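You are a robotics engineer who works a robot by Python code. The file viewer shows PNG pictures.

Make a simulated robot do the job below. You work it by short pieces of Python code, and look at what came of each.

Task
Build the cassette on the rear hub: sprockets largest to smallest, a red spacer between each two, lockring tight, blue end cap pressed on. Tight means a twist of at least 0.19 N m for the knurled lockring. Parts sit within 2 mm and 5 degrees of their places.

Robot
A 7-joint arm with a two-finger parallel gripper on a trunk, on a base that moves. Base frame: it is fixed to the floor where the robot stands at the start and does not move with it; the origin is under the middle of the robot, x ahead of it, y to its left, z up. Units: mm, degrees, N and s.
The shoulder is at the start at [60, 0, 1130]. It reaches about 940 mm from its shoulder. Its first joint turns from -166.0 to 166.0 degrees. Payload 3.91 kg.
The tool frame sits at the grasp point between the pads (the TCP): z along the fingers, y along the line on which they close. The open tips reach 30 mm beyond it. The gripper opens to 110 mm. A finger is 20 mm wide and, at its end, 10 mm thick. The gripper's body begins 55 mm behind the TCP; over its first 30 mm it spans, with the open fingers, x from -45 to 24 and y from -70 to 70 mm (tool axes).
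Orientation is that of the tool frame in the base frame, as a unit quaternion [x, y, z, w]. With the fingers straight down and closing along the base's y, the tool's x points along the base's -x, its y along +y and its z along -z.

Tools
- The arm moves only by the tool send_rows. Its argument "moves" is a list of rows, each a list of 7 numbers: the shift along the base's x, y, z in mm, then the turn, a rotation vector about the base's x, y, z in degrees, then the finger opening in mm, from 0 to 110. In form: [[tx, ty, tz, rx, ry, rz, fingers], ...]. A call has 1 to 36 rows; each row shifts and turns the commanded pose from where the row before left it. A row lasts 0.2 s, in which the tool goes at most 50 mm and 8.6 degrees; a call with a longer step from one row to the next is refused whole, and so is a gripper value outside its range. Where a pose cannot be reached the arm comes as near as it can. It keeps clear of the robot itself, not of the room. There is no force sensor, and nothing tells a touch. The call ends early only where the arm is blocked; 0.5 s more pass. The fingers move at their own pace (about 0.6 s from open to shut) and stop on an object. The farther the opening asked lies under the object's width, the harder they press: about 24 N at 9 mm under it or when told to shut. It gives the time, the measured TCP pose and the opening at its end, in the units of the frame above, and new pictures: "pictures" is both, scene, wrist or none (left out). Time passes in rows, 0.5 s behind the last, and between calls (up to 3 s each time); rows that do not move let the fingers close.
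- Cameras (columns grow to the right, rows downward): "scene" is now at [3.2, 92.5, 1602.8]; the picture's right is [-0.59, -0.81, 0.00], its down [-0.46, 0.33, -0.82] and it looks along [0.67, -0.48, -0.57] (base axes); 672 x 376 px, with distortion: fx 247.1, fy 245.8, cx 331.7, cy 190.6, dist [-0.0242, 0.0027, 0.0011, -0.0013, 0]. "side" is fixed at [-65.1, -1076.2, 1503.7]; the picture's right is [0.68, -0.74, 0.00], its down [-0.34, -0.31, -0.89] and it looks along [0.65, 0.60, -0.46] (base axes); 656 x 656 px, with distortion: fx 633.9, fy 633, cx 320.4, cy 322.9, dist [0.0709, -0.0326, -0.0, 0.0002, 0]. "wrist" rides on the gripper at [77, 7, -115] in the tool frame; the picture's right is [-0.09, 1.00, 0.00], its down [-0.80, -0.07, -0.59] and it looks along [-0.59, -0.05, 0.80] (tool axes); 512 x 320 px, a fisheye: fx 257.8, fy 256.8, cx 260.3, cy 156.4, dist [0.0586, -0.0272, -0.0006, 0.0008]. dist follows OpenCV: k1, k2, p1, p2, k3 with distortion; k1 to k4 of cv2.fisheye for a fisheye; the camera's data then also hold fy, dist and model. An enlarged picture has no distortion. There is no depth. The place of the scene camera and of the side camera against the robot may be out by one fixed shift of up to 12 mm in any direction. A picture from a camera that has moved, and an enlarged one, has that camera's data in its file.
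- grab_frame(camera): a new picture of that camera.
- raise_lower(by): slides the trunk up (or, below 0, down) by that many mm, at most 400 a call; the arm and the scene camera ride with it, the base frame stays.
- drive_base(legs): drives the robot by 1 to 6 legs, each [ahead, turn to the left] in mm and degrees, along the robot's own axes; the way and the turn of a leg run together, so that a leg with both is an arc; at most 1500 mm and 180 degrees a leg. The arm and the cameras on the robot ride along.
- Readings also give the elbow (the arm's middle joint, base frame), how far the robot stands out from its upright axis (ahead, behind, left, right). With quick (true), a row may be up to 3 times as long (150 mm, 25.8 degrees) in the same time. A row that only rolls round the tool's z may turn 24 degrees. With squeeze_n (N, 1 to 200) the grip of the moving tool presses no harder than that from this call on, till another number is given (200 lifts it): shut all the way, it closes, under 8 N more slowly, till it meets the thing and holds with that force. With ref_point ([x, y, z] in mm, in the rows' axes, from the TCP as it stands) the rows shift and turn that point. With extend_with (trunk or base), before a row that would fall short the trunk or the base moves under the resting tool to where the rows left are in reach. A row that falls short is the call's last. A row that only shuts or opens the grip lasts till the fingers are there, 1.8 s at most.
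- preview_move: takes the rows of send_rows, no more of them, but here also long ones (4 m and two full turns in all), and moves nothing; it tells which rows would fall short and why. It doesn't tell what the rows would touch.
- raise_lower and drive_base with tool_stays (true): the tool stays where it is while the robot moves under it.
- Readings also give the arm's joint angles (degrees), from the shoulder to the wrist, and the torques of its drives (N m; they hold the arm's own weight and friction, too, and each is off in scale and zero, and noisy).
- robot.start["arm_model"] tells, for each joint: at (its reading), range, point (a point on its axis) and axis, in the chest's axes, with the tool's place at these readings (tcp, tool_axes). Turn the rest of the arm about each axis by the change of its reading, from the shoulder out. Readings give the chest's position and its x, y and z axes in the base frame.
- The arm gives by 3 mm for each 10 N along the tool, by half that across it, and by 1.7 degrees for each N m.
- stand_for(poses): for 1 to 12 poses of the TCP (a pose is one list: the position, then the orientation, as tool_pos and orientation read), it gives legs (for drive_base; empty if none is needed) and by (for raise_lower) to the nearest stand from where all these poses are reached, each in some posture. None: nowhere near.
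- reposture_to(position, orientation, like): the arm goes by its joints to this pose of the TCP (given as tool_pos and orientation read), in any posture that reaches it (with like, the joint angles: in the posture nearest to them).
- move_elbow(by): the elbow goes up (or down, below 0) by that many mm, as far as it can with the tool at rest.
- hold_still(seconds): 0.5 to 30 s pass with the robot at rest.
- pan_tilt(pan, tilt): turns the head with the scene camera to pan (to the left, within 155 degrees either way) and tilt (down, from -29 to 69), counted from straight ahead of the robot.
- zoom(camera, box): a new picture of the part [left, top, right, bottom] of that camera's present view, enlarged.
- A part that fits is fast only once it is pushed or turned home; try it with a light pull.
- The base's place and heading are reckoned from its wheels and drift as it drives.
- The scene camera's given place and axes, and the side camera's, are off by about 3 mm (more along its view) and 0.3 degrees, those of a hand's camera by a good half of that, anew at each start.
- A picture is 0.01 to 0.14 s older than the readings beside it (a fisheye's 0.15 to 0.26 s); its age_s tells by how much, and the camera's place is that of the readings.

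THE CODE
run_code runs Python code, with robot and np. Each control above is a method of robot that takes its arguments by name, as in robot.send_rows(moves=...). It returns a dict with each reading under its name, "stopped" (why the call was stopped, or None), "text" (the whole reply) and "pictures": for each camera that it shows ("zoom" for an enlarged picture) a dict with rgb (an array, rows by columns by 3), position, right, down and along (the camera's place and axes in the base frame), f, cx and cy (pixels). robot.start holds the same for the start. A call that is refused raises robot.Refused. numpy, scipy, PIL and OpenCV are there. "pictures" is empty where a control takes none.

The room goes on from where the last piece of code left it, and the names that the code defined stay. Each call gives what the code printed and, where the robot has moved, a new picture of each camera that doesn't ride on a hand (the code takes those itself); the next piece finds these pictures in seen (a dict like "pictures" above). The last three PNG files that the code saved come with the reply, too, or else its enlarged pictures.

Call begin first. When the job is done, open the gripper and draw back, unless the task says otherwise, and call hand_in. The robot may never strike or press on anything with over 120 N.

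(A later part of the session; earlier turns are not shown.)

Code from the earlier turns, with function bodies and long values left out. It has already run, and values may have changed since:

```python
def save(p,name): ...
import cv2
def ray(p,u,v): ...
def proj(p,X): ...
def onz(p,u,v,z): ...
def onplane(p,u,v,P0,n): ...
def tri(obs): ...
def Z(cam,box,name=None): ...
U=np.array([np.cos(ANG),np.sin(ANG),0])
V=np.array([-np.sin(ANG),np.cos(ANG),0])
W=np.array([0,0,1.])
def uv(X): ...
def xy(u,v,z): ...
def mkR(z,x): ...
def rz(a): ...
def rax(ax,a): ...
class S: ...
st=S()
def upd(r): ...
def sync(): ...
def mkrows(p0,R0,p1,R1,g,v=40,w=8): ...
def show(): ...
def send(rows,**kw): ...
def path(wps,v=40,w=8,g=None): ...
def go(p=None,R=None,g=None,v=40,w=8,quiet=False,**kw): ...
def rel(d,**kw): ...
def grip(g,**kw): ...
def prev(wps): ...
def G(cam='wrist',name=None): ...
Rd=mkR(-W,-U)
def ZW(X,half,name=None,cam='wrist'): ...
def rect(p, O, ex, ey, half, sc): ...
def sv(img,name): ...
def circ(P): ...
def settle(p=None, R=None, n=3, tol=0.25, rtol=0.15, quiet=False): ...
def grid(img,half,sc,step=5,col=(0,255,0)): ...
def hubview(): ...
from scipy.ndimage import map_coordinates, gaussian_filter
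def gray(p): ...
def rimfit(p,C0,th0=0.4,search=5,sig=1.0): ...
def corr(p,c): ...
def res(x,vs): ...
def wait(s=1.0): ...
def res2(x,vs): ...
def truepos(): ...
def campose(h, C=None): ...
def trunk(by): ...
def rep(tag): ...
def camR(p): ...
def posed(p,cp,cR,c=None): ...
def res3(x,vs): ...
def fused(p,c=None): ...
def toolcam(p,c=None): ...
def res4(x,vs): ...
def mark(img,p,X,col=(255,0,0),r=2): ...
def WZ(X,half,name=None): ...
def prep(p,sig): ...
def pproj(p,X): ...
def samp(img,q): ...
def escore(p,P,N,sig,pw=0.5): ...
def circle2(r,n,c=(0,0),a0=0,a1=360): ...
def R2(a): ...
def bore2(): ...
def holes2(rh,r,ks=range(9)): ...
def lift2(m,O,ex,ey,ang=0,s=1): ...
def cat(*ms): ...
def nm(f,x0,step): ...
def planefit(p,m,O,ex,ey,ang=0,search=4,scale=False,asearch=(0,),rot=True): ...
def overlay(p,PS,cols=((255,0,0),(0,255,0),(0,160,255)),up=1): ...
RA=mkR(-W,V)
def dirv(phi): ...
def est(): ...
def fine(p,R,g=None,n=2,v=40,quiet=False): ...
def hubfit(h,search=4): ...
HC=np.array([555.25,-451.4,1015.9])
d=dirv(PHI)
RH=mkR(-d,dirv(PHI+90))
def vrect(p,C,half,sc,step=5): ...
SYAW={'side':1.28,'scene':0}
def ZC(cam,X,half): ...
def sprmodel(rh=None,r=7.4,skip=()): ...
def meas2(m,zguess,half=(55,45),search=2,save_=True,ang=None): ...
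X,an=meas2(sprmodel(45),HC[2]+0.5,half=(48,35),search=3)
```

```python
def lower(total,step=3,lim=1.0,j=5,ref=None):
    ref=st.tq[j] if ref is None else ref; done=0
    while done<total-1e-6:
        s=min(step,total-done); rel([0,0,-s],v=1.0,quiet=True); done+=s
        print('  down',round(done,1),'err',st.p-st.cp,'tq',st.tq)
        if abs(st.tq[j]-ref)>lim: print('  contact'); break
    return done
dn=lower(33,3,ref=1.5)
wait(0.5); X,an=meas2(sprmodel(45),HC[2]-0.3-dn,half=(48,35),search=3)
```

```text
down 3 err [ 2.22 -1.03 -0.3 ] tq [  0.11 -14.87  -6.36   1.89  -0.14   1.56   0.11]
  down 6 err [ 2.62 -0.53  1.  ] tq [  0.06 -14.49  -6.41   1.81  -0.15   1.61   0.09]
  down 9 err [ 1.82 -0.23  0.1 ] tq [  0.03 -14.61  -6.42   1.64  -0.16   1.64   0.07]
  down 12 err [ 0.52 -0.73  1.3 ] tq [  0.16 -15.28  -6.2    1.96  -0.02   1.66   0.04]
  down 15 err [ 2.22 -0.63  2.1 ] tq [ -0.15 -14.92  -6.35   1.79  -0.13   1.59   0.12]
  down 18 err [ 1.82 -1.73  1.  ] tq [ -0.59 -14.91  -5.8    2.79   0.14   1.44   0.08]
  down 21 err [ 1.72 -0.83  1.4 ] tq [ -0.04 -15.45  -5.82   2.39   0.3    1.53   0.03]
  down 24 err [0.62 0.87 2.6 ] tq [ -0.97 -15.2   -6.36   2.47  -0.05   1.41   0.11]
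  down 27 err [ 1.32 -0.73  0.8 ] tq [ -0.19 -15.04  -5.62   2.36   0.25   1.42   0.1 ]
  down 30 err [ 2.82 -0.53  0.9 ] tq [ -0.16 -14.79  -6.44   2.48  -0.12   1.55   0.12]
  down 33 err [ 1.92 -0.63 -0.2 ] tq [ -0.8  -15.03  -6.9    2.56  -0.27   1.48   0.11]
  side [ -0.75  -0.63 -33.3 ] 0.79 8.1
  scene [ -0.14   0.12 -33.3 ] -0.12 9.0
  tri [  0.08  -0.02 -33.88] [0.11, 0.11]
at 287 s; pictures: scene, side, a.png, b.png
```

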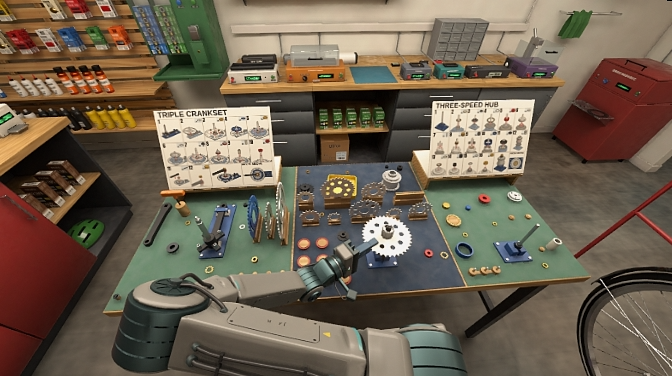

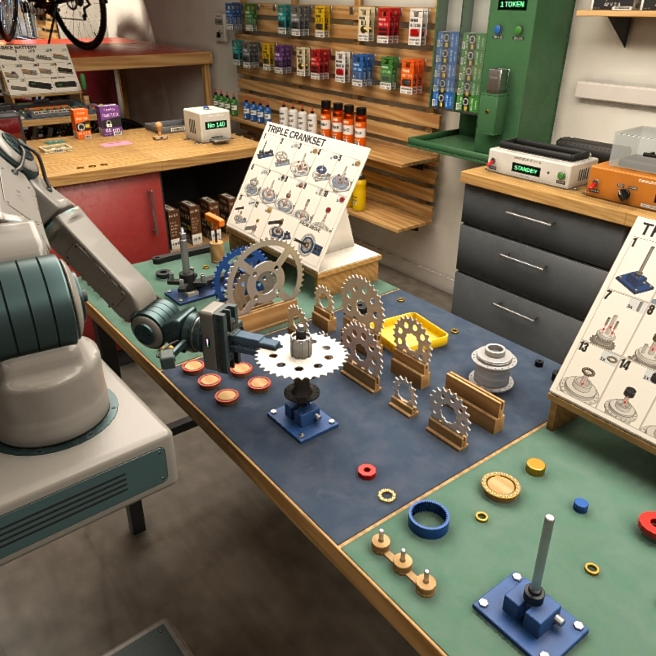

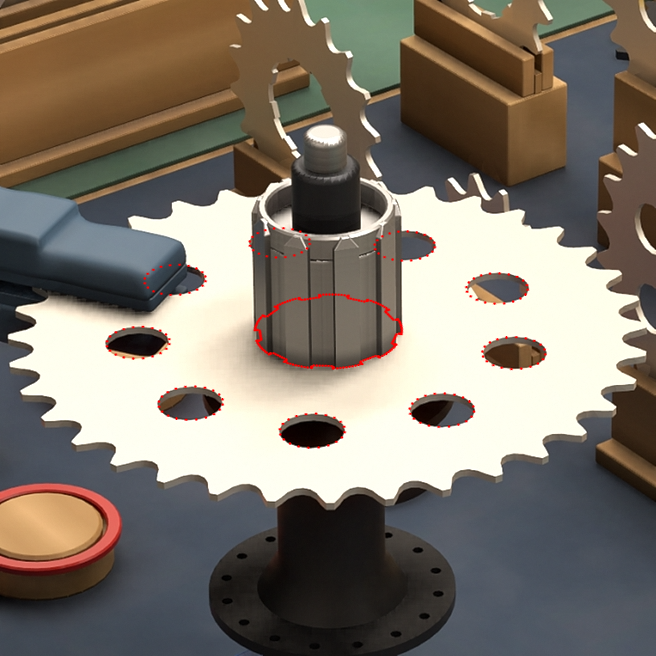

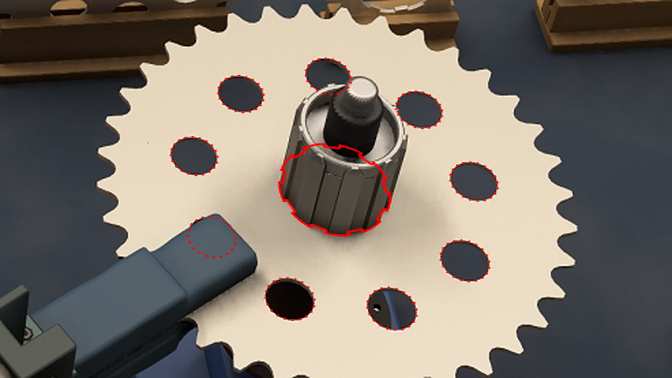

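```python
grip(14); wait(0.5)
rel(d*50,v=12); wait(0.7)
X,an=meas2(sprmodel(45),HC[2]-34.5,half=(48,35),search=3)
h=WZ(HC-W*25,50); sv(vrect(h,HC-W*25,40,10),'c.png')
```

```text
width 13.6
p [ 513.5 -334.8  981.8] uv [ 564.67 -238.58  981.8 ] err [1.06 2.1  0.6 ] rerr [-0.07 -0.09 -0.1 ] w 13.6 q [-85.   68.2 -37.2 134.  -51.6  53.2  81.2] tq [  0.16 -15.71  -5.31   1.62  -0.13   1.18   0.04]
  side [ -0.12   0.03 -34.5 ] 0.75 8.1
  scene [  0.1   -0.08 -34.5 ] -0.12 9.5
  tri [  0.01  -0.08 -34.49] [0.11, 0.11]
at 291 s; pictures: scene, side, a.png, b.png, c.png
```

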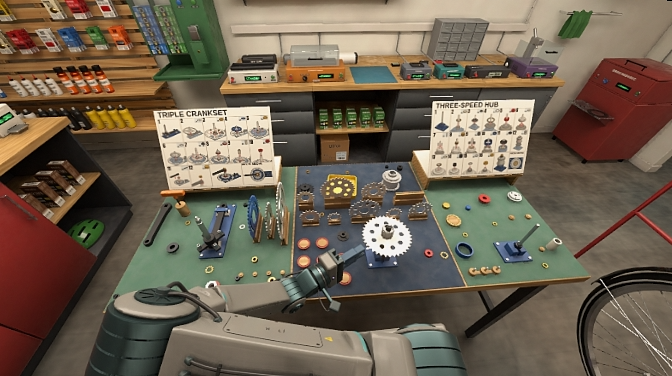

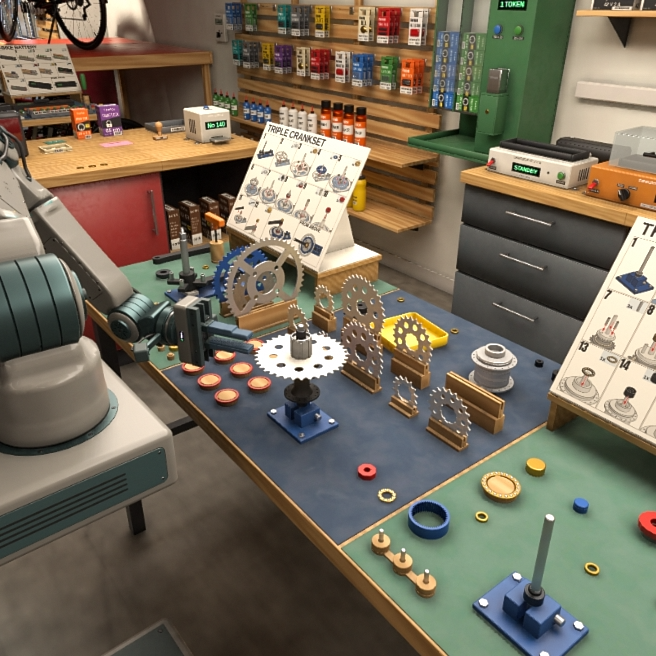

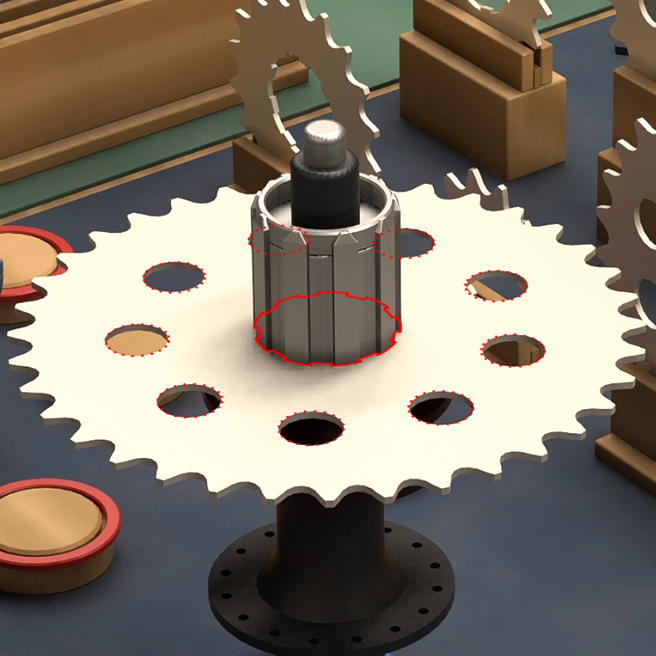

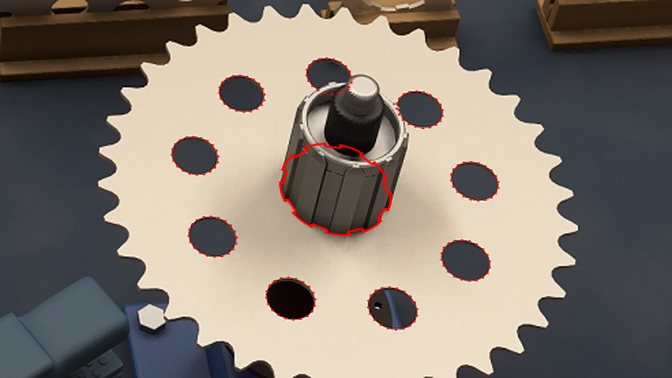

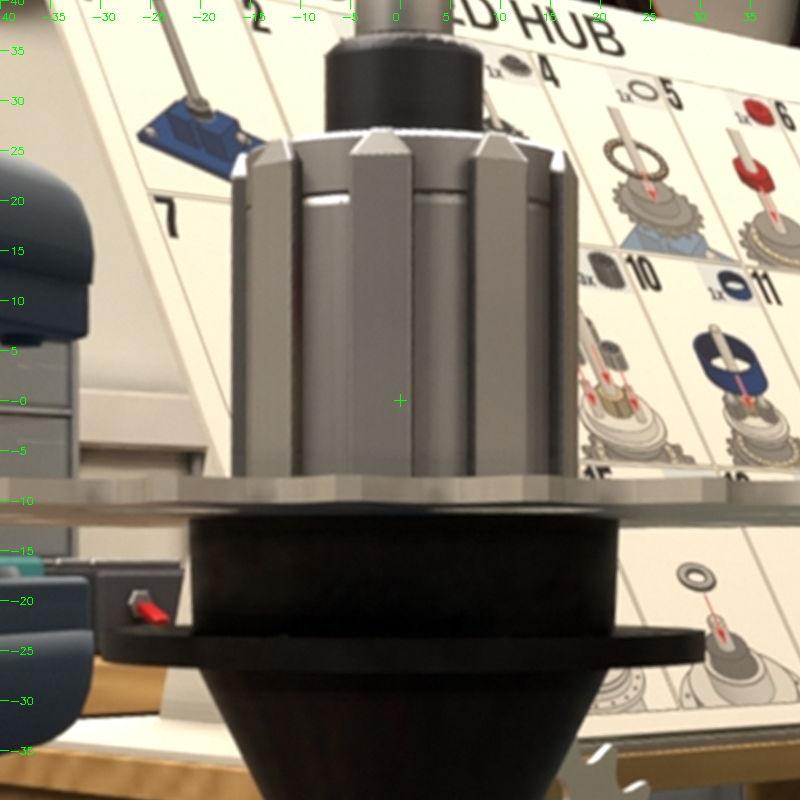

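```python
SYAW['side']=0.41
go(HC+d*125+W*120,RH,quiet=True)
fine(xy(640,-190,1120),Rd,g=110)
w=fused(G('wrist')); sv(grid(rect(w,xy(650,-120,863),-V,U,200,2.4),200,2.4,20),'a.png')
z=ZC('side',xy(760,-35,950),70); sv(grid(rect(z,xy(780,-35,950),U,W,130,3),130,3,20),'b.png')
```

```text
p [ 595.4 -301.3 1120.3] uv [ 639.35 -191.1  1120.3 ] err [-0.84 -0.97  0.3 ] rerr [ 0.33 -0.14  0.44] w 109.7 q [-50.5  13.  -41.2 120.2  11.4  50.5   4. ] tq [ -0.2  -10.11  -1.51  -6.71   0.02   0.04   0.08]
at 298 s; pictures: scene, side, a.png, b.png
```

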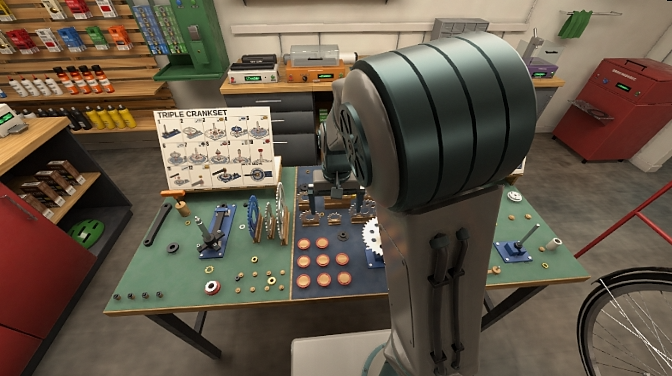

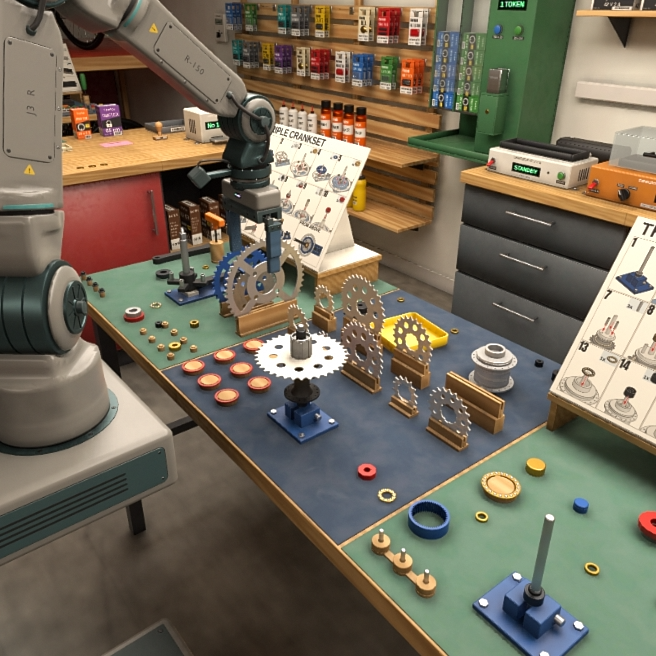

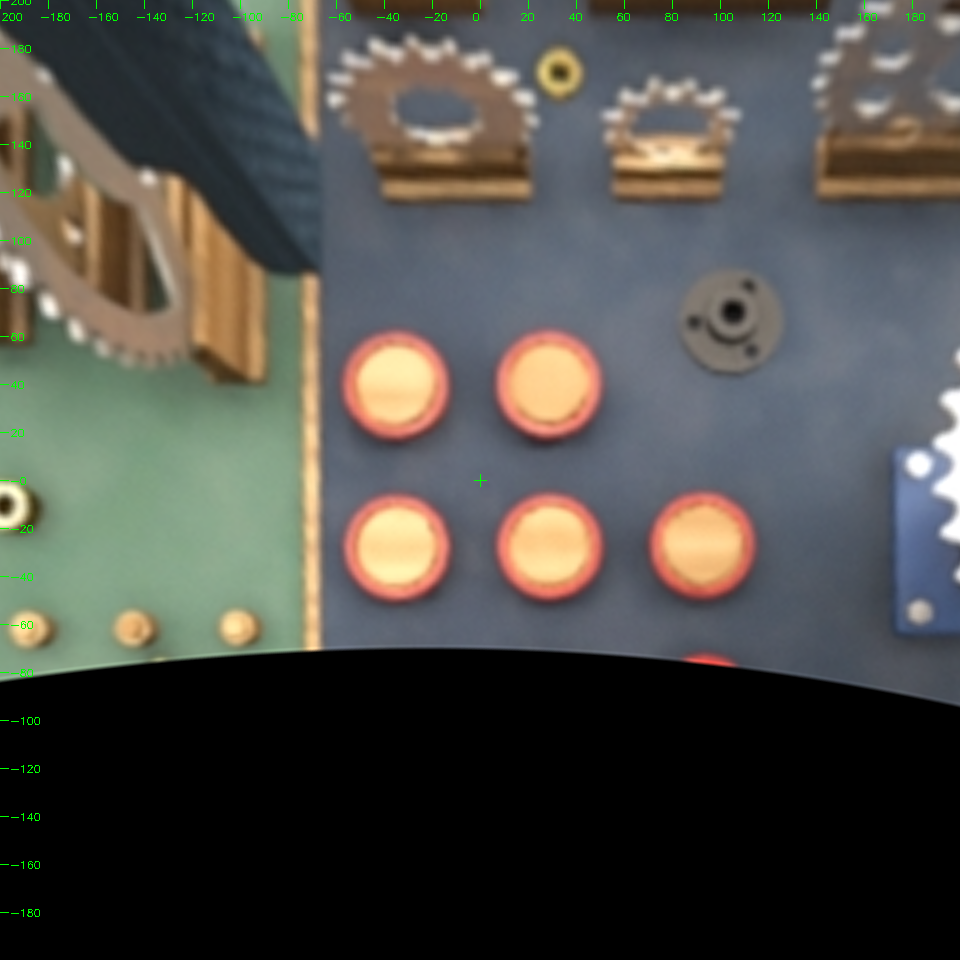

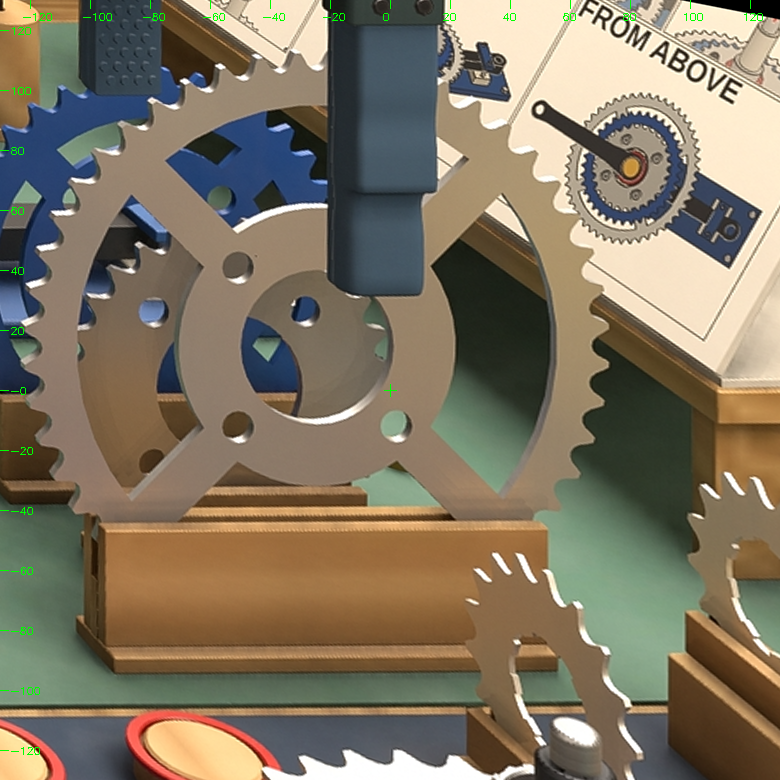

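```python
c=xy(554,-213,863)
fine(c+W*170,RA,g=60,quiet=True)
fine(c+W*70,RA); a=WZ(c,55)
fine(c+W*70-V*45,RA); b=WZ(c,55)
sv(np.hstack([grid(rect(p,c,-V,U,28,11),28,11,4) for p in (a,b)]),'a.png')
z=ZC('side',c,22); sv(vrect(z,c,28,12,2),'b.png')
```

```text
p [ 507.2 -307.6  933.9] uv [ 553.66 -212.92  933.9 ] err [-0.33  0.14  0.9 ] rerr [0.09 0.07 0.06] w 60.5 q [-40.9  30.7 -29.5 142.4  55.6  17.7  52.2] tq [ -0.03 -12.83  -2.07  -2.38   0.05   0.03   0.08]
p [ 499.9 -352.8  932.3] uv [ 554.47 -258.7   932.3 ] err [ 0.34 -0.77 -0.7 ] rerr [0.09 0.07 0.06] w 60.5 q [-30.7  29.9 -27.5 144.   56.5  16.   42.6] tq [ -0.15 -12.88  -1.81  -2.13   0.03   0.03   0.11]
at 310 s; pictures: scene, side, a.png, b.png
```

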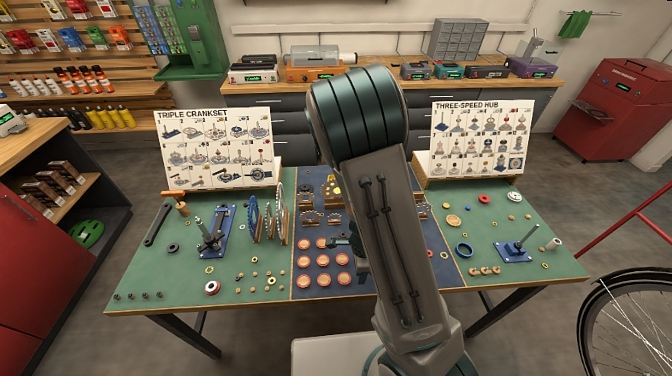

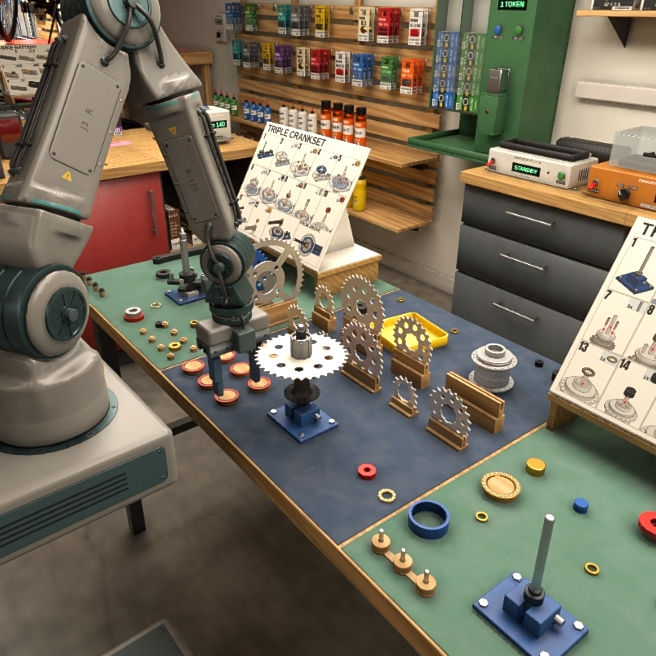

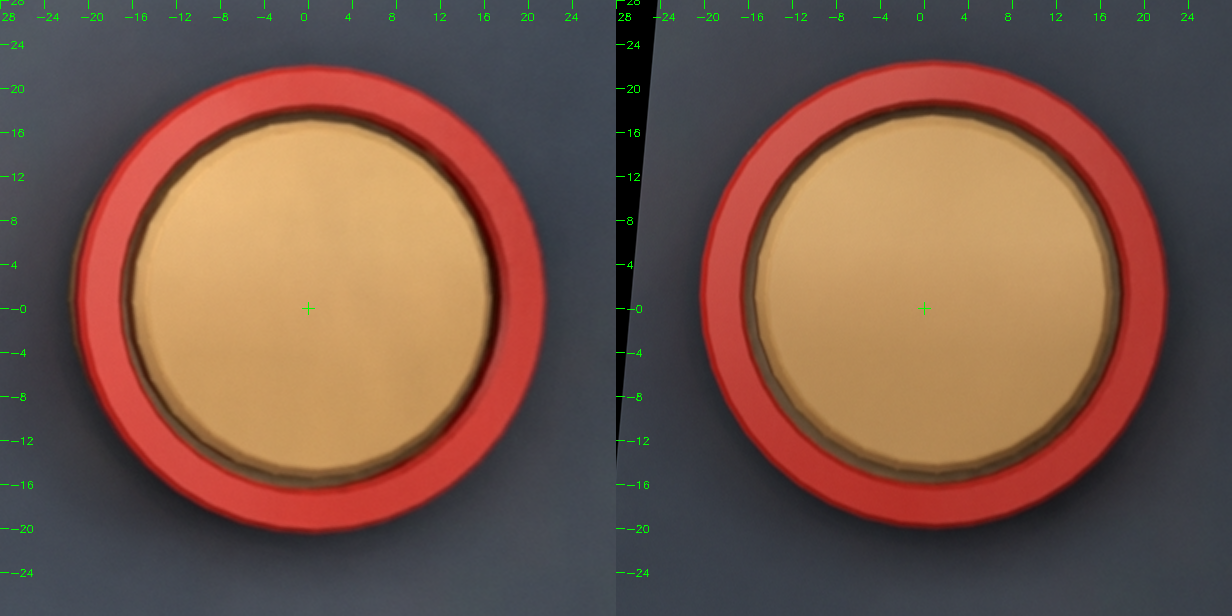

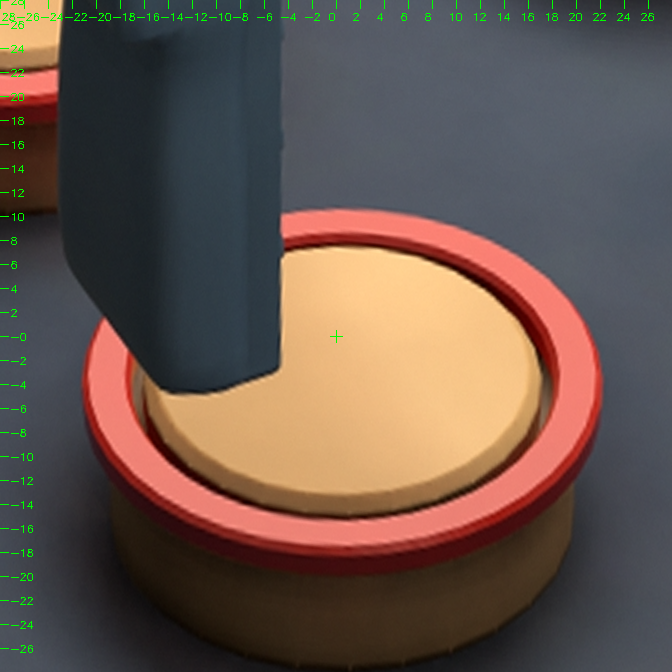

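```python
RO,RI,RT=21.5,17.8,2.5
def redness(p,sig):
    key='red%g'%sig
    if key not in p:
        f=p['rgb'].astype(np.float32); c=np.clip(((f[...,0]-f[...,1])/(f[...,0]+f[...,1]+12)-0.17)/0.12,0,1)
        p[key]=cv2.GaussianBlur(c,(0,0),sig)
    return p[key]
def ringpts(p,C,n,inner=True,s=1):
    n=np.array(n,float); n/=np.linalg.norm(n); e=p['position']-C; e=e-n*(e@n); e/=np.linalg.norm(e); t=np.cross(n,e)
    a=np.radians(np.arange(1.5,360,3)); D=np.cos(a)[:,None]*e+np.sin(a)[:,None]*t; T=-np.sin(a)[:,None]*e+np.cos(a)[:,None]*t
    Po=C+RO*s*D; near=((p['position']-Po)*D).sum(1)>0; Po=Po-n*np.where(near,RT-0.3,0.3)[:,None]
    Pi=C+RI*s*D; near=((p['position']-Pi)*D).sum(1)>0; Pi=Pi-n*np.where(near,0.3,RT-0.3)[:,None]
    if inner: return np.vstack([Po,Pi]),np.vstack([T,T]),np.vstack([-D,D])
    return Po,T,-D
def ringscore(p,C,n,sig,inner=True,s=1):
    P,T,D=ringpts(p,C,n,inner,s); img=redness(p,sig)
    q=pproj(p,P); t=pproj(p,P+T*0.1)-q; t/=np.linalg.norm(t,axis=1,keepdims=True); nn=np.stack([-t[:,1],t[:,0]],1)
    nn*=np.sign(((pproj(p,P+D*0.1)-q)*nn).sum(1))[:,None]*sig
    g=lambda q:map_coordinates(img,[q[:,1],q[:,0]],order=1,mode='nearest')
    return np.mean(g(q+nn)-g(q-nn))
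def ringfit(p,C0,n=W,free='xy',inner=True,search=4):
    C0=np.array(C0,float); n=np.array(n,float)
    ex=np.array([1.,0,0]); ex-=n*(ex@n); ex/=np.linalg.norm(ex); ey=np.cross(n,ex)
    los=C0-p['position']; los/=abs(los@n)
    def un(x):
        C=C0+x[0]*ex+x[1]*ey-(x[2]*los if 'z' in free else 0)
        nn=n+np.radians(x[3])*ex+np.radians(x[4])*ey if 't' in free else n
        return C,nn/np.linalg.norm(nn)
    f=lambda x,sig:-ringscore(p,*un(x),sig,inner)
    gs=np.arange(-search,search+.01,1.)
    _,a,b=min((f([a,b,0,0,0],5),a,b) for a in gs for b in gs)
    o=nm(lambda x:f(x,4),[a,b,0,0,0],[.5,.5,1,1,1]); o=nm(lambda x:f(x,1.5),o.x,[.15,.15,.4,.5,.5])
    return (*un(o.x),-o.fun)
c=xy(554,-213,860.5)
for p in (a,b):
    C,n,f=ringfit(p,c,inner=False); print(uv(C),f); C,n,f=ringfit(p,c,free='xyz',inner=False); print(uv(C),f)
c=xy(555,-214.5,860.5)
go(c+W*70,RA,quiet=True); fine(c+W*40,RA,g=54,v=10)
a=WZ(c,62); C,n,f=ringfit(a,c,inner=False); print(uv(C),f); C2,n,f=ringfit(a,c,free='xyz',inner=False); print(uv(C2),f, 'tool',a['cR'].inv().apply(C2-a['cp']))
sv(overlay(a,[ringpts(a,C2,W)[0]],up=1.5),'a.png')
```

```text
[ 554.68 -214.61  860.5 ] 0.5897684693336487
[ 554.71 -214.09  861.82] 0.6527392268180847
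[ 555.13 -214.38  860.5 ] 0.518973708152771
[ 555.15 -214.13  862.32] 0.6569170355796814
p [ 507.7 -311.1  900.3] uv [ 554.77 -216.28  900.3 ] err [-0.54 -1.71 -0.2 ] rerr [ 0.07 -0.09 -0.03] w 54.4 q [-30.1  35.1 -17.8 142.   67.2  11.   40.1] tq [  0.04 -14.29  -1.49  -1.63   0.02   0.     0.08]
[ 555.79 -216.17  860.5 ] 0.4021754562854767
[ 556.01 -215.17  862.88] 0.6509733200073242 tool [ 1.39  1.8  37.9 ]
at 315 s; pictures: scene, side, a.png
```

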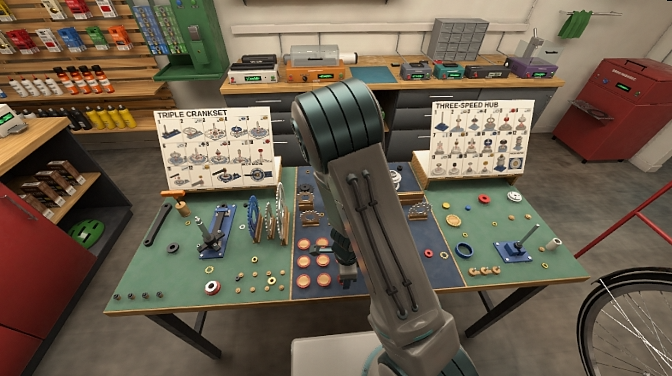

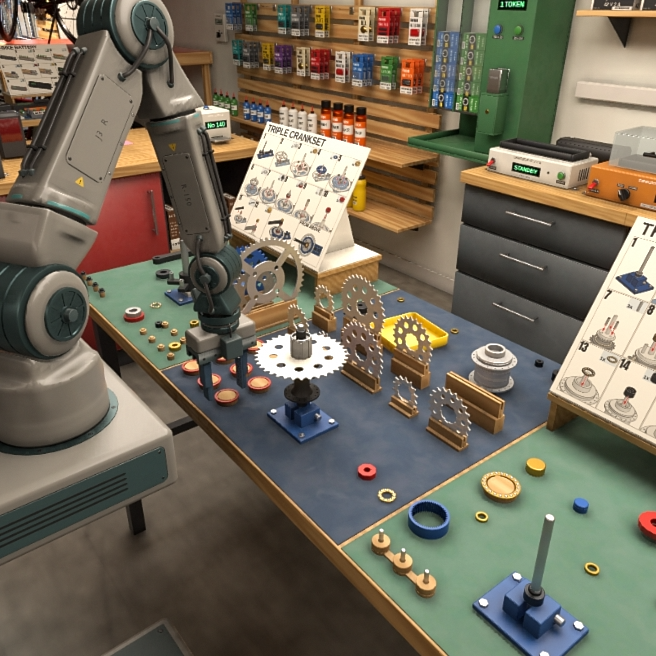

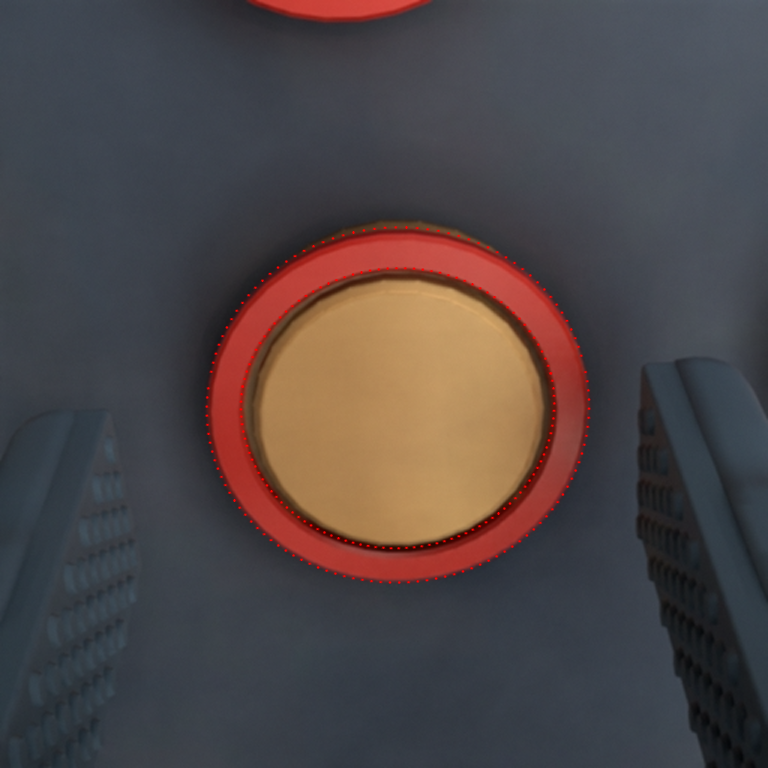

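```python
RO,RI=21.75,17.6
def ringtool(free='xyz',inner=False,z0=25,name=None):
    p=toolcam(Z('wrist',[190,35,330,175]))
    C,n,f=ringfit(p,[0,0,z0],n=[0,0,-1],free=free,inner=inner)
    print('  ring in tool',C,n,round(f,2))
    if name: sv(overlay(p,[ringpts(p,C,n)[0]],up=1.5),name)
    return C,n,f
C,n,f=ringtool(z0=40)
rel(st.cR.apply([C[0],C[1],C[2]-25]),v=5); wait(0.7)
C,n,f=ringtool(z0=25,name='a.png')
if np.linalg.norm(C-[0,0,25])>0.8:
    rel(st.cR.apply(C-[0,0,25]),v=5); wait(0.7); C,n,f=ringtool(z0=25,name='a.png')
grip(46); grip(0); wait(0.5); show(); ringtool()
rel(W*6,v=2,quiet=True); rel(W*30,v=10); wait(0.5)
C,n,f=ringtool('xyzt',inner=True,name='b.png')
z=ZC('side',st.p-W*25,25); sv(z['rgb'],'c.png')
```

```text
ring in tool [ 0.56  1.71 39.7 ] [ 0.  0. -1.] 0.65
p [ 510.2 -308.8  884.6] uv [ 556.82 -213.57  884.6 ] err [ 0.18  0.34 -1.2 ] rerr [ 0.   -0.   -0.03] w 54.4 q [-24.7  37.3 -11.8 141.   71.6   7.4  35.3] tq [ -0.21 -15.33  -1.11  -1.29   0.02   0.03   0.07]
  ring in tool [-0.54 -0.87 24.78] [ 0.  0. -1.] 0.65
p [ 509.3 -311.6  885.7] uv [ 556.43 -216.49  885.7 ] err [ 0.23 -2.07 -0.33] rerr [ 0.07 -0.09 -0.03] w 54.4 q [-24.3  37.2 -11.5 141.1  71.7   7.3  35. ] tq [  0.18 -15.06  -0.8   -1.11   0.09  -0.04   0.06]
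  ring in tool [ 0.38 -0.91 24.72] [ 0.  0. -1.] 0.65
width 46.3
width 42.0
p [ 509.1 -311.9  886.2] uv [ 556.29 -216.82  886.2 ] err [ 0.03 -2.37  0.17] rerr [-0.09 -0.07 -0.03] w 42.0 q [-24.6  37.2 -11.8 141.1  71.5   7.5  35.2] tq [ -0.22 -14.73  -1.19  -1.35   0.01   0.05   0.11]
  ring in tool [ 0.31 -0.4  24.89] [ 0.  0. -1.] 0.61
p [ 508.2 -309.1  922.4] uv [ 554.91 -214.22  922.4 ] err [-0.87  0.43  0.37] rerr [-0.09 -0.07  0.06] w 42.0 q [-38.   32.4 -26.6 142.1  59.5  16.1  48.2] tq [ -0.34 -12.77  -2.09  -2.42  -0.05   0.06   0.14]
  ring in tool [-0.02 -0.42 25.5 ] [ 0.01 -0.   -1.  ] 0.62
at 322 s; pictures: scene, side, a.png, b.png, c.png
```

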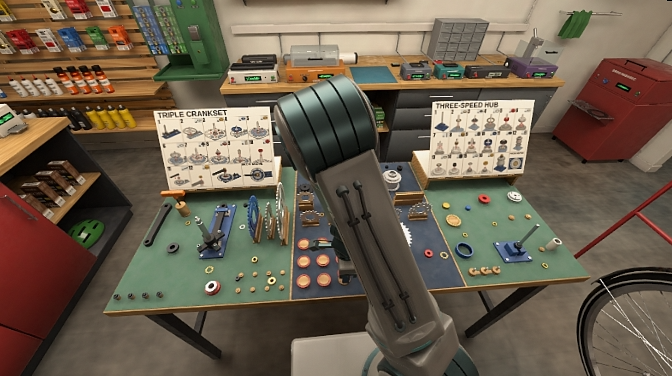

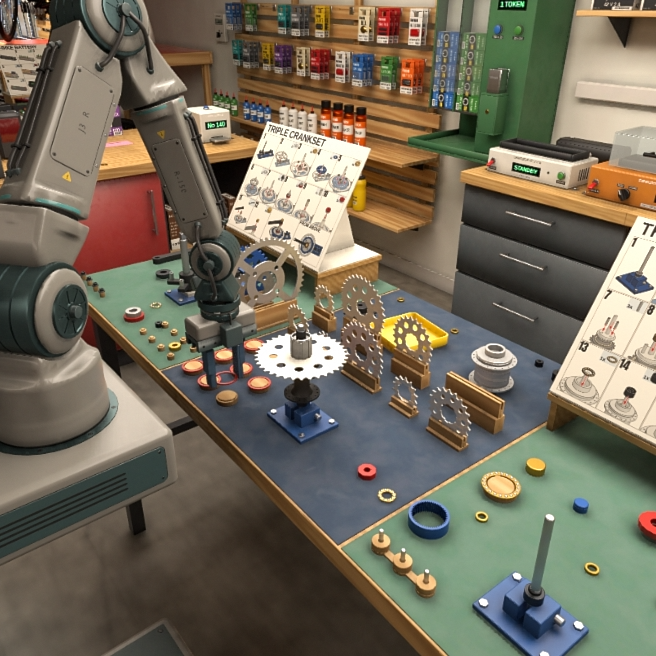

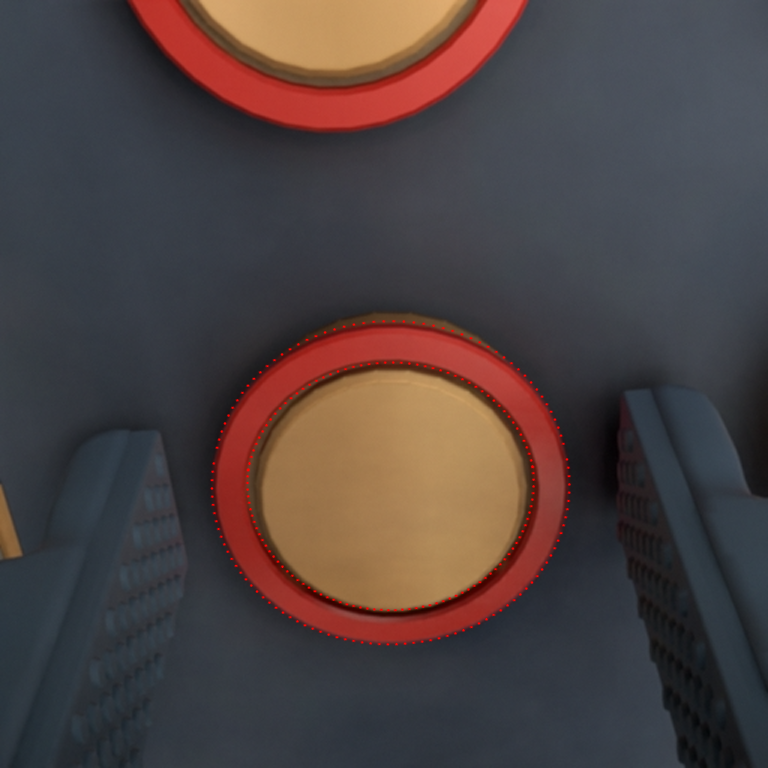

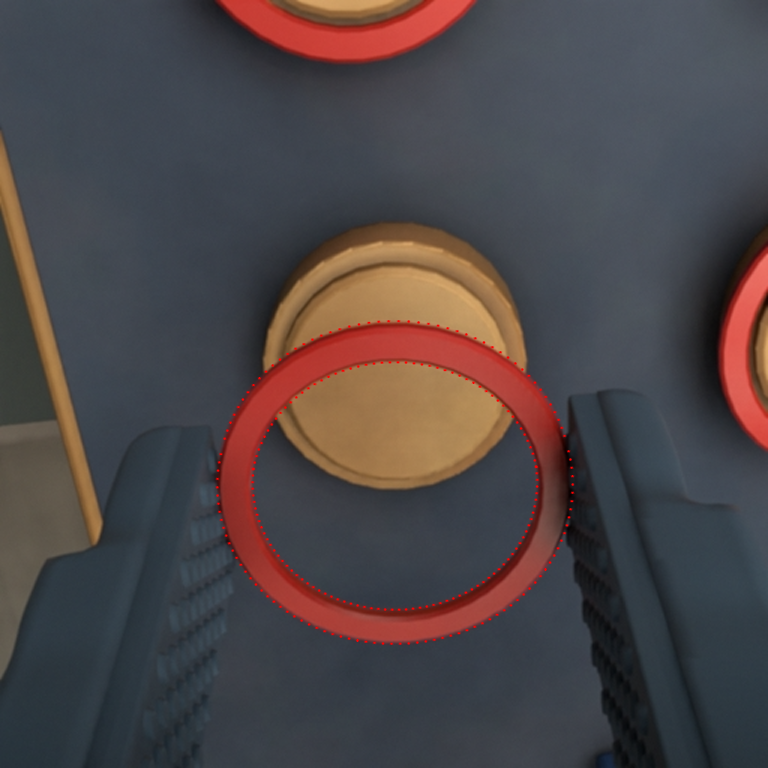

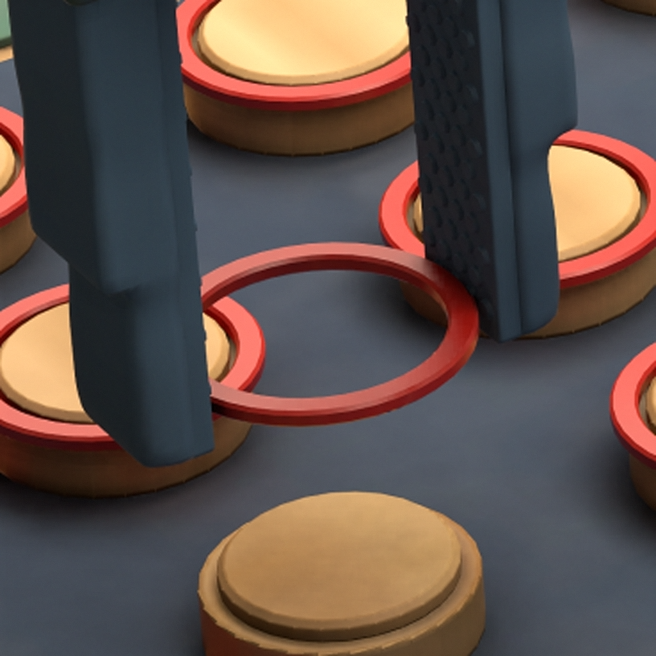

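```python
def ringhub(Ct,name=None,tilt=False):
    p=fused(Z('wrist',[190,35,330,175]))
    C0=p['cp']+p['cR'].apply(Ct)
    C,n,f=ringfit(p,C0,n=p['cR'].apply([0,0,-1]),free='xyt' if tilt else 'xy',inner=True,search=1)
    X,th,f2,X0=hubfit(p,search=3)
    z=ZC('side',C0,25); Cs,_,fs=ringfit(z,C-X+HC,inner=True,search=2)
    print('  ring-hub',C-X,'(fixed z)',C-X0,'n',n,'fit',round(f,2),round(f2,2),'side',Cs-HC,round(fs,2))
    if name:
        k=np.radians(np.arange(9)*40.+th); T=X+np.stack([16.02*np.cos(k),16.02*np.sin(k),0*k],1)
        a=overlay(p,[ringpts(p,C,n)[0],T]); b=cv2.resize(overlay(z,[ringpts(z,Cs,W)[0]]),(512,512),interpolation=cv2.INTER_AREA)
        sv(np.hstack([a,b]),name)
    return C-X,C-X0,Cs-HC
Ct=np.array([0,-0.4,25.3])
go(xy(554,-214,1090),RA,quiet=True)
fine(HC+W*(25.3+32)-Rd.apply([Ct[0],Ct[1],0]),Rd)
rel([0,0,-22],v=6); wait(0.7)
e=ringhub(Ct,'a.png')
rel([-e[0][0],-e[0][1],-4],v=2); wait(0.7)
e=ringhub(Ct,'b.png')
```

```text
p [ 554.7 -450.7 1073.6] uv [ 625.75 -345.35 1073.6 ] err [-0.62  0.31  0.4 ] rerr [-0.11  0.01  0.33] w 42.0 q [-32.2  16.4 -46.4 127.6  17.5  42.3 -24.9] tq [  0.01 -10.09  -1.98  -5.78   0.05   0.03   0.09]
p [ 555.7 -451.7 1050. ] uv [ 626.91 -346.16 1050.  ] err [ 0.38 -0.69 -1.2 ] rerr [-0.11  0.01  0.33] w 42.0 q [-29.3  19.4 -43.8 128.7  21.2  39.  -28.3] tq [  0.21 -10.9   -1.95  -5.24   0.08  -0.05   0.06]
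  ring-hub [-1.46  0.21 12.  ] (fixed z) [-0.03 -0.15  9.16] n [0. 0. 1.] fit 0.45 -0.22 side [-2.81 -1.88 12.  ] 0.26
p [ 556.5 -451.4 1045.5] uv [ 627.64 -345.72 1045.5 ] err [-0.28 -0.19 -1.7 ] rerr [-0.11  0.01  0.22] w 42.0 q [-28.6  20.1 -43.2 128.8  22.1  38.5 -29.1] tq [ -0.08 -11.37  -2.2   -5.41  -0.01   0.04   0.12]
  ring-hub [-0.18  0.08  6.75] (fixed z) [ 1.01 -0.22  4.42] n [0. 0. 1.] fit 0.45 -0.41 side [-1.12 -1.25  6.75] 0.23
at 333 s; pictures: scene, side, a.png, b.png
```

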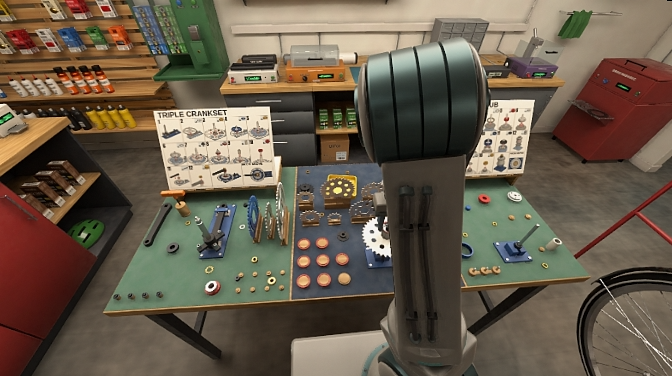

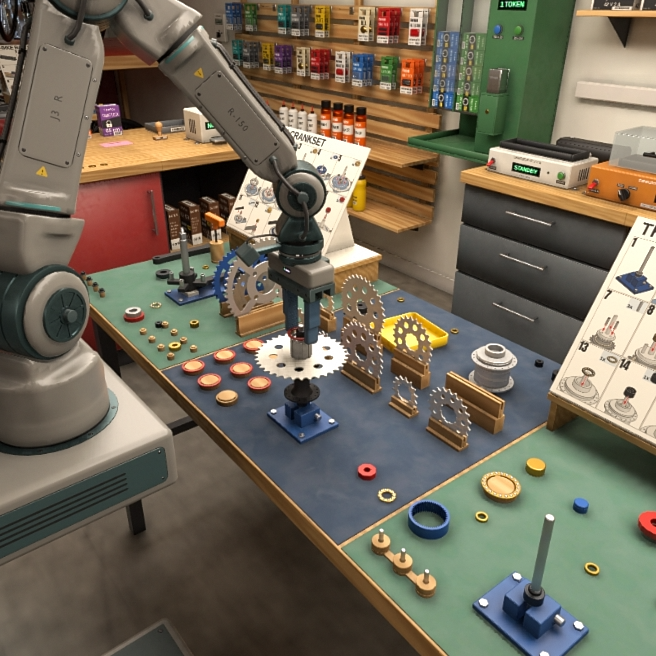

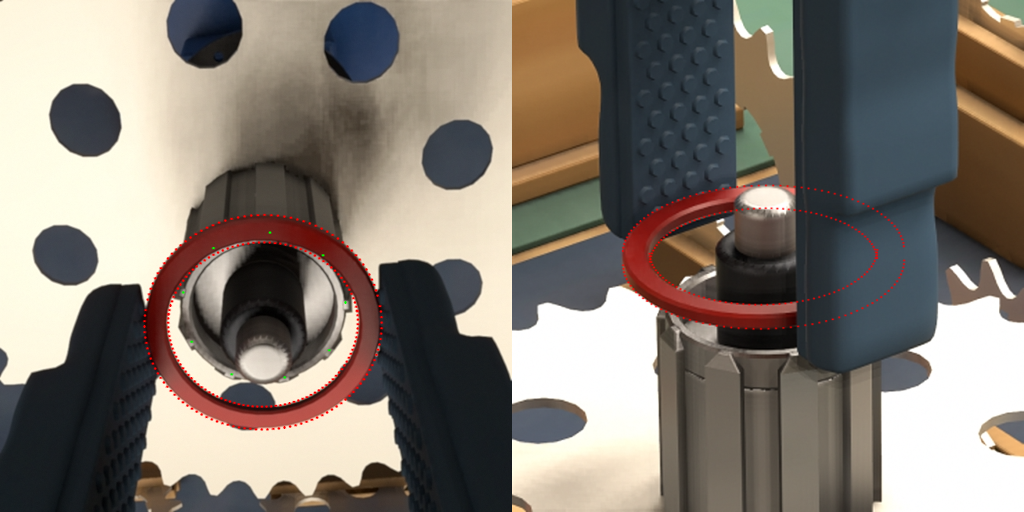

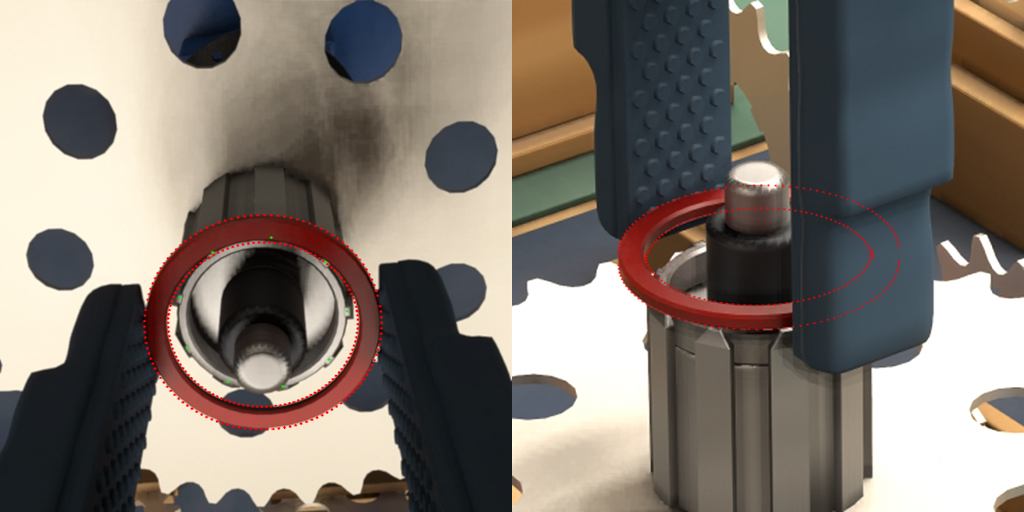

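```python
rel([-0.2,0,-8],v=1.0); wait(0.5)
ringtool('xyt',inner=False,z0=25.3,name='a.png')
sv(ZC('side',HC-W*8,25)['rgb'],'b.png')
```

```text
p [ 555.9 -451.  1038.8] uv [ 626.98 -345.43 1038.8 ] err [-0.68  0.21 -0.4 ] rerr [-0.01 -0.11  0.33] w 42.0 q [-27.6  20.9 -42.1 129.3  23.3  37.1 -30.3] tq [  0.36 -10.57  -2.46  -3.51  -0.26   0.51   0.08]
  ring in tool [-0.05 -0.45 25.3 ] [-0.03 -0.01 -1.  ] 0.54
at 335 s; pictures: scene, side, a.png, b.png
```

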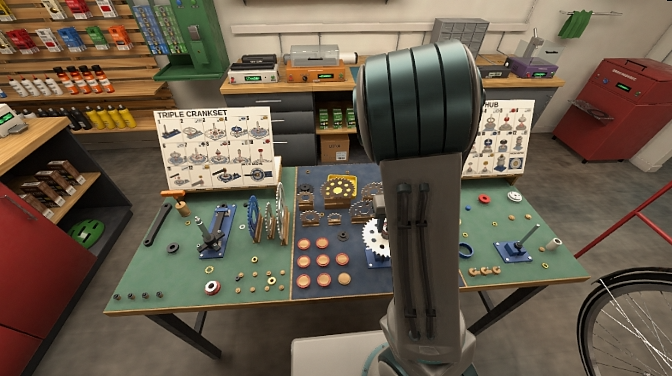

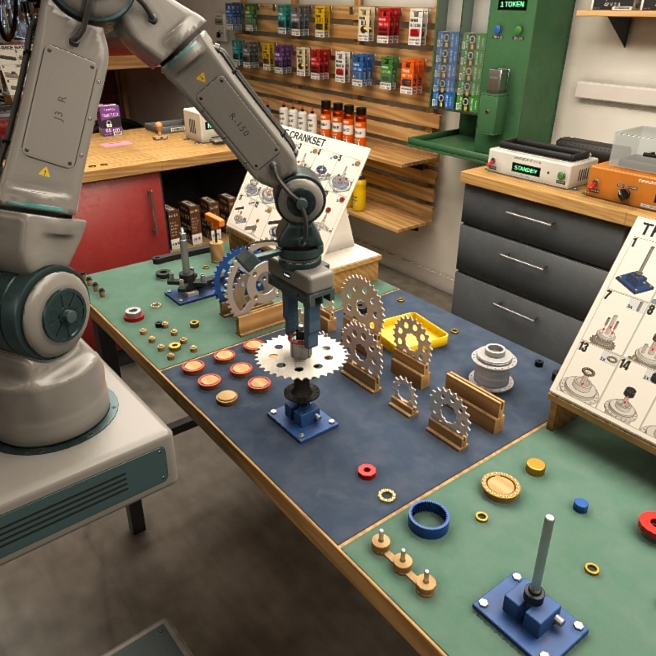

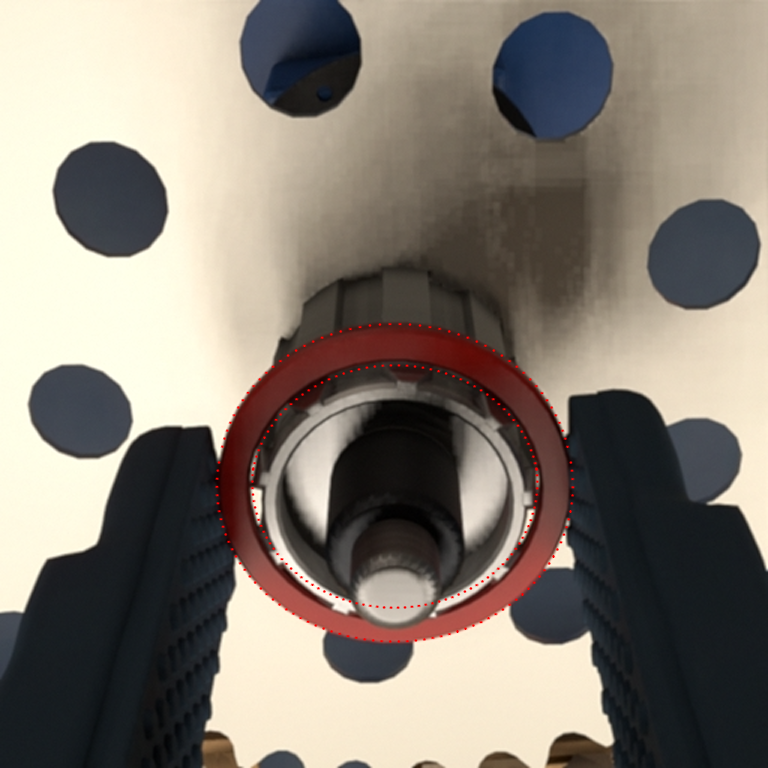

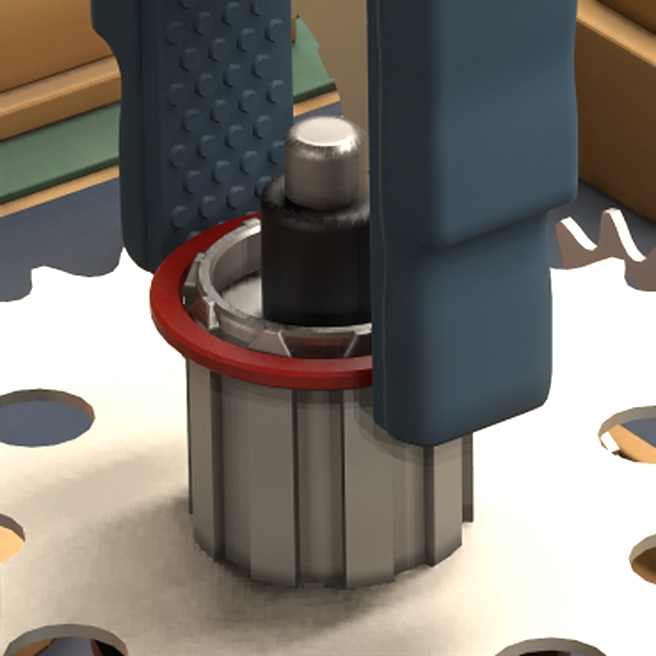

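```python
rel([-0.4,0,0],quiet=True)
for i in range(4):
    rel([0,0,-6.5],v=1.5,quiet=True); print(st.p-st.cp,st.tq); C,n,f=ringtool('xyt',z0=25.3)
    if abs(n[0])>0.12: break
grip(52); wait(0.5); rel(W*40,v=8,quiet=True); rel(W*45,quiet=True); wait(0.5)
def ringcheck(ztop,name='b.png'):
    z=ZC('side',HC+W*(ztop+8),27); C0=HC+W*ztop
    C,n,f=ringfit(z,C0,inner=False,search=2)
    e=z['position']-C0; Xo=onplane(z,*pproj(z,C[None])[0],C0,[e[0],e[1],0])
    print('  seated ring top (on axis)',Xo-HC,round(f,2)); sv(overlay(z,[ringpts(z,C0,W,False)[0]]),name)
ringcheck(-32.0)
```

```text
[ 0.32 -0.49 -2.4 ] [  0.06 -10.76  -2.9   -3.85  -0.41   0.53   0.15]
  ring in tool [-0.02 -0.44 25.3 ] [-0.03 -0.01 -1.  ] 0.42
[-0.28  0.01 -0.1 ] [  0.09 -10.51  -1.81  -2.43  -0.2    0.83   0.08]
  ring in tool [-0.1  -0.46 25.3 ] [-0.02 -0.01 -1.  ] 0.32
[ 0.42  1.01 -1.9 ] [  0.67 -10.96  -3.04  -3.38  -0.43   0.38   0.12]
  ring in tool [-0.06 -0.44 25.3 ] [-0.02 -0.01 -1.  ] 0.32
[ 0.52 -0.29 -2.1 ] [  0.69 -10.26  -2.35  -2.79  -0.29   0.41   0.1 ]
  ring in tool [-0.08 -0.39 25.3 ] [-0.   -0.01 -1.  ] 0.31
width 51.8
  seated ring top (on axis) [ -0.07   0.07 -32.06] 0.32
at 345 s; pictures: scene, side, b.png
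```

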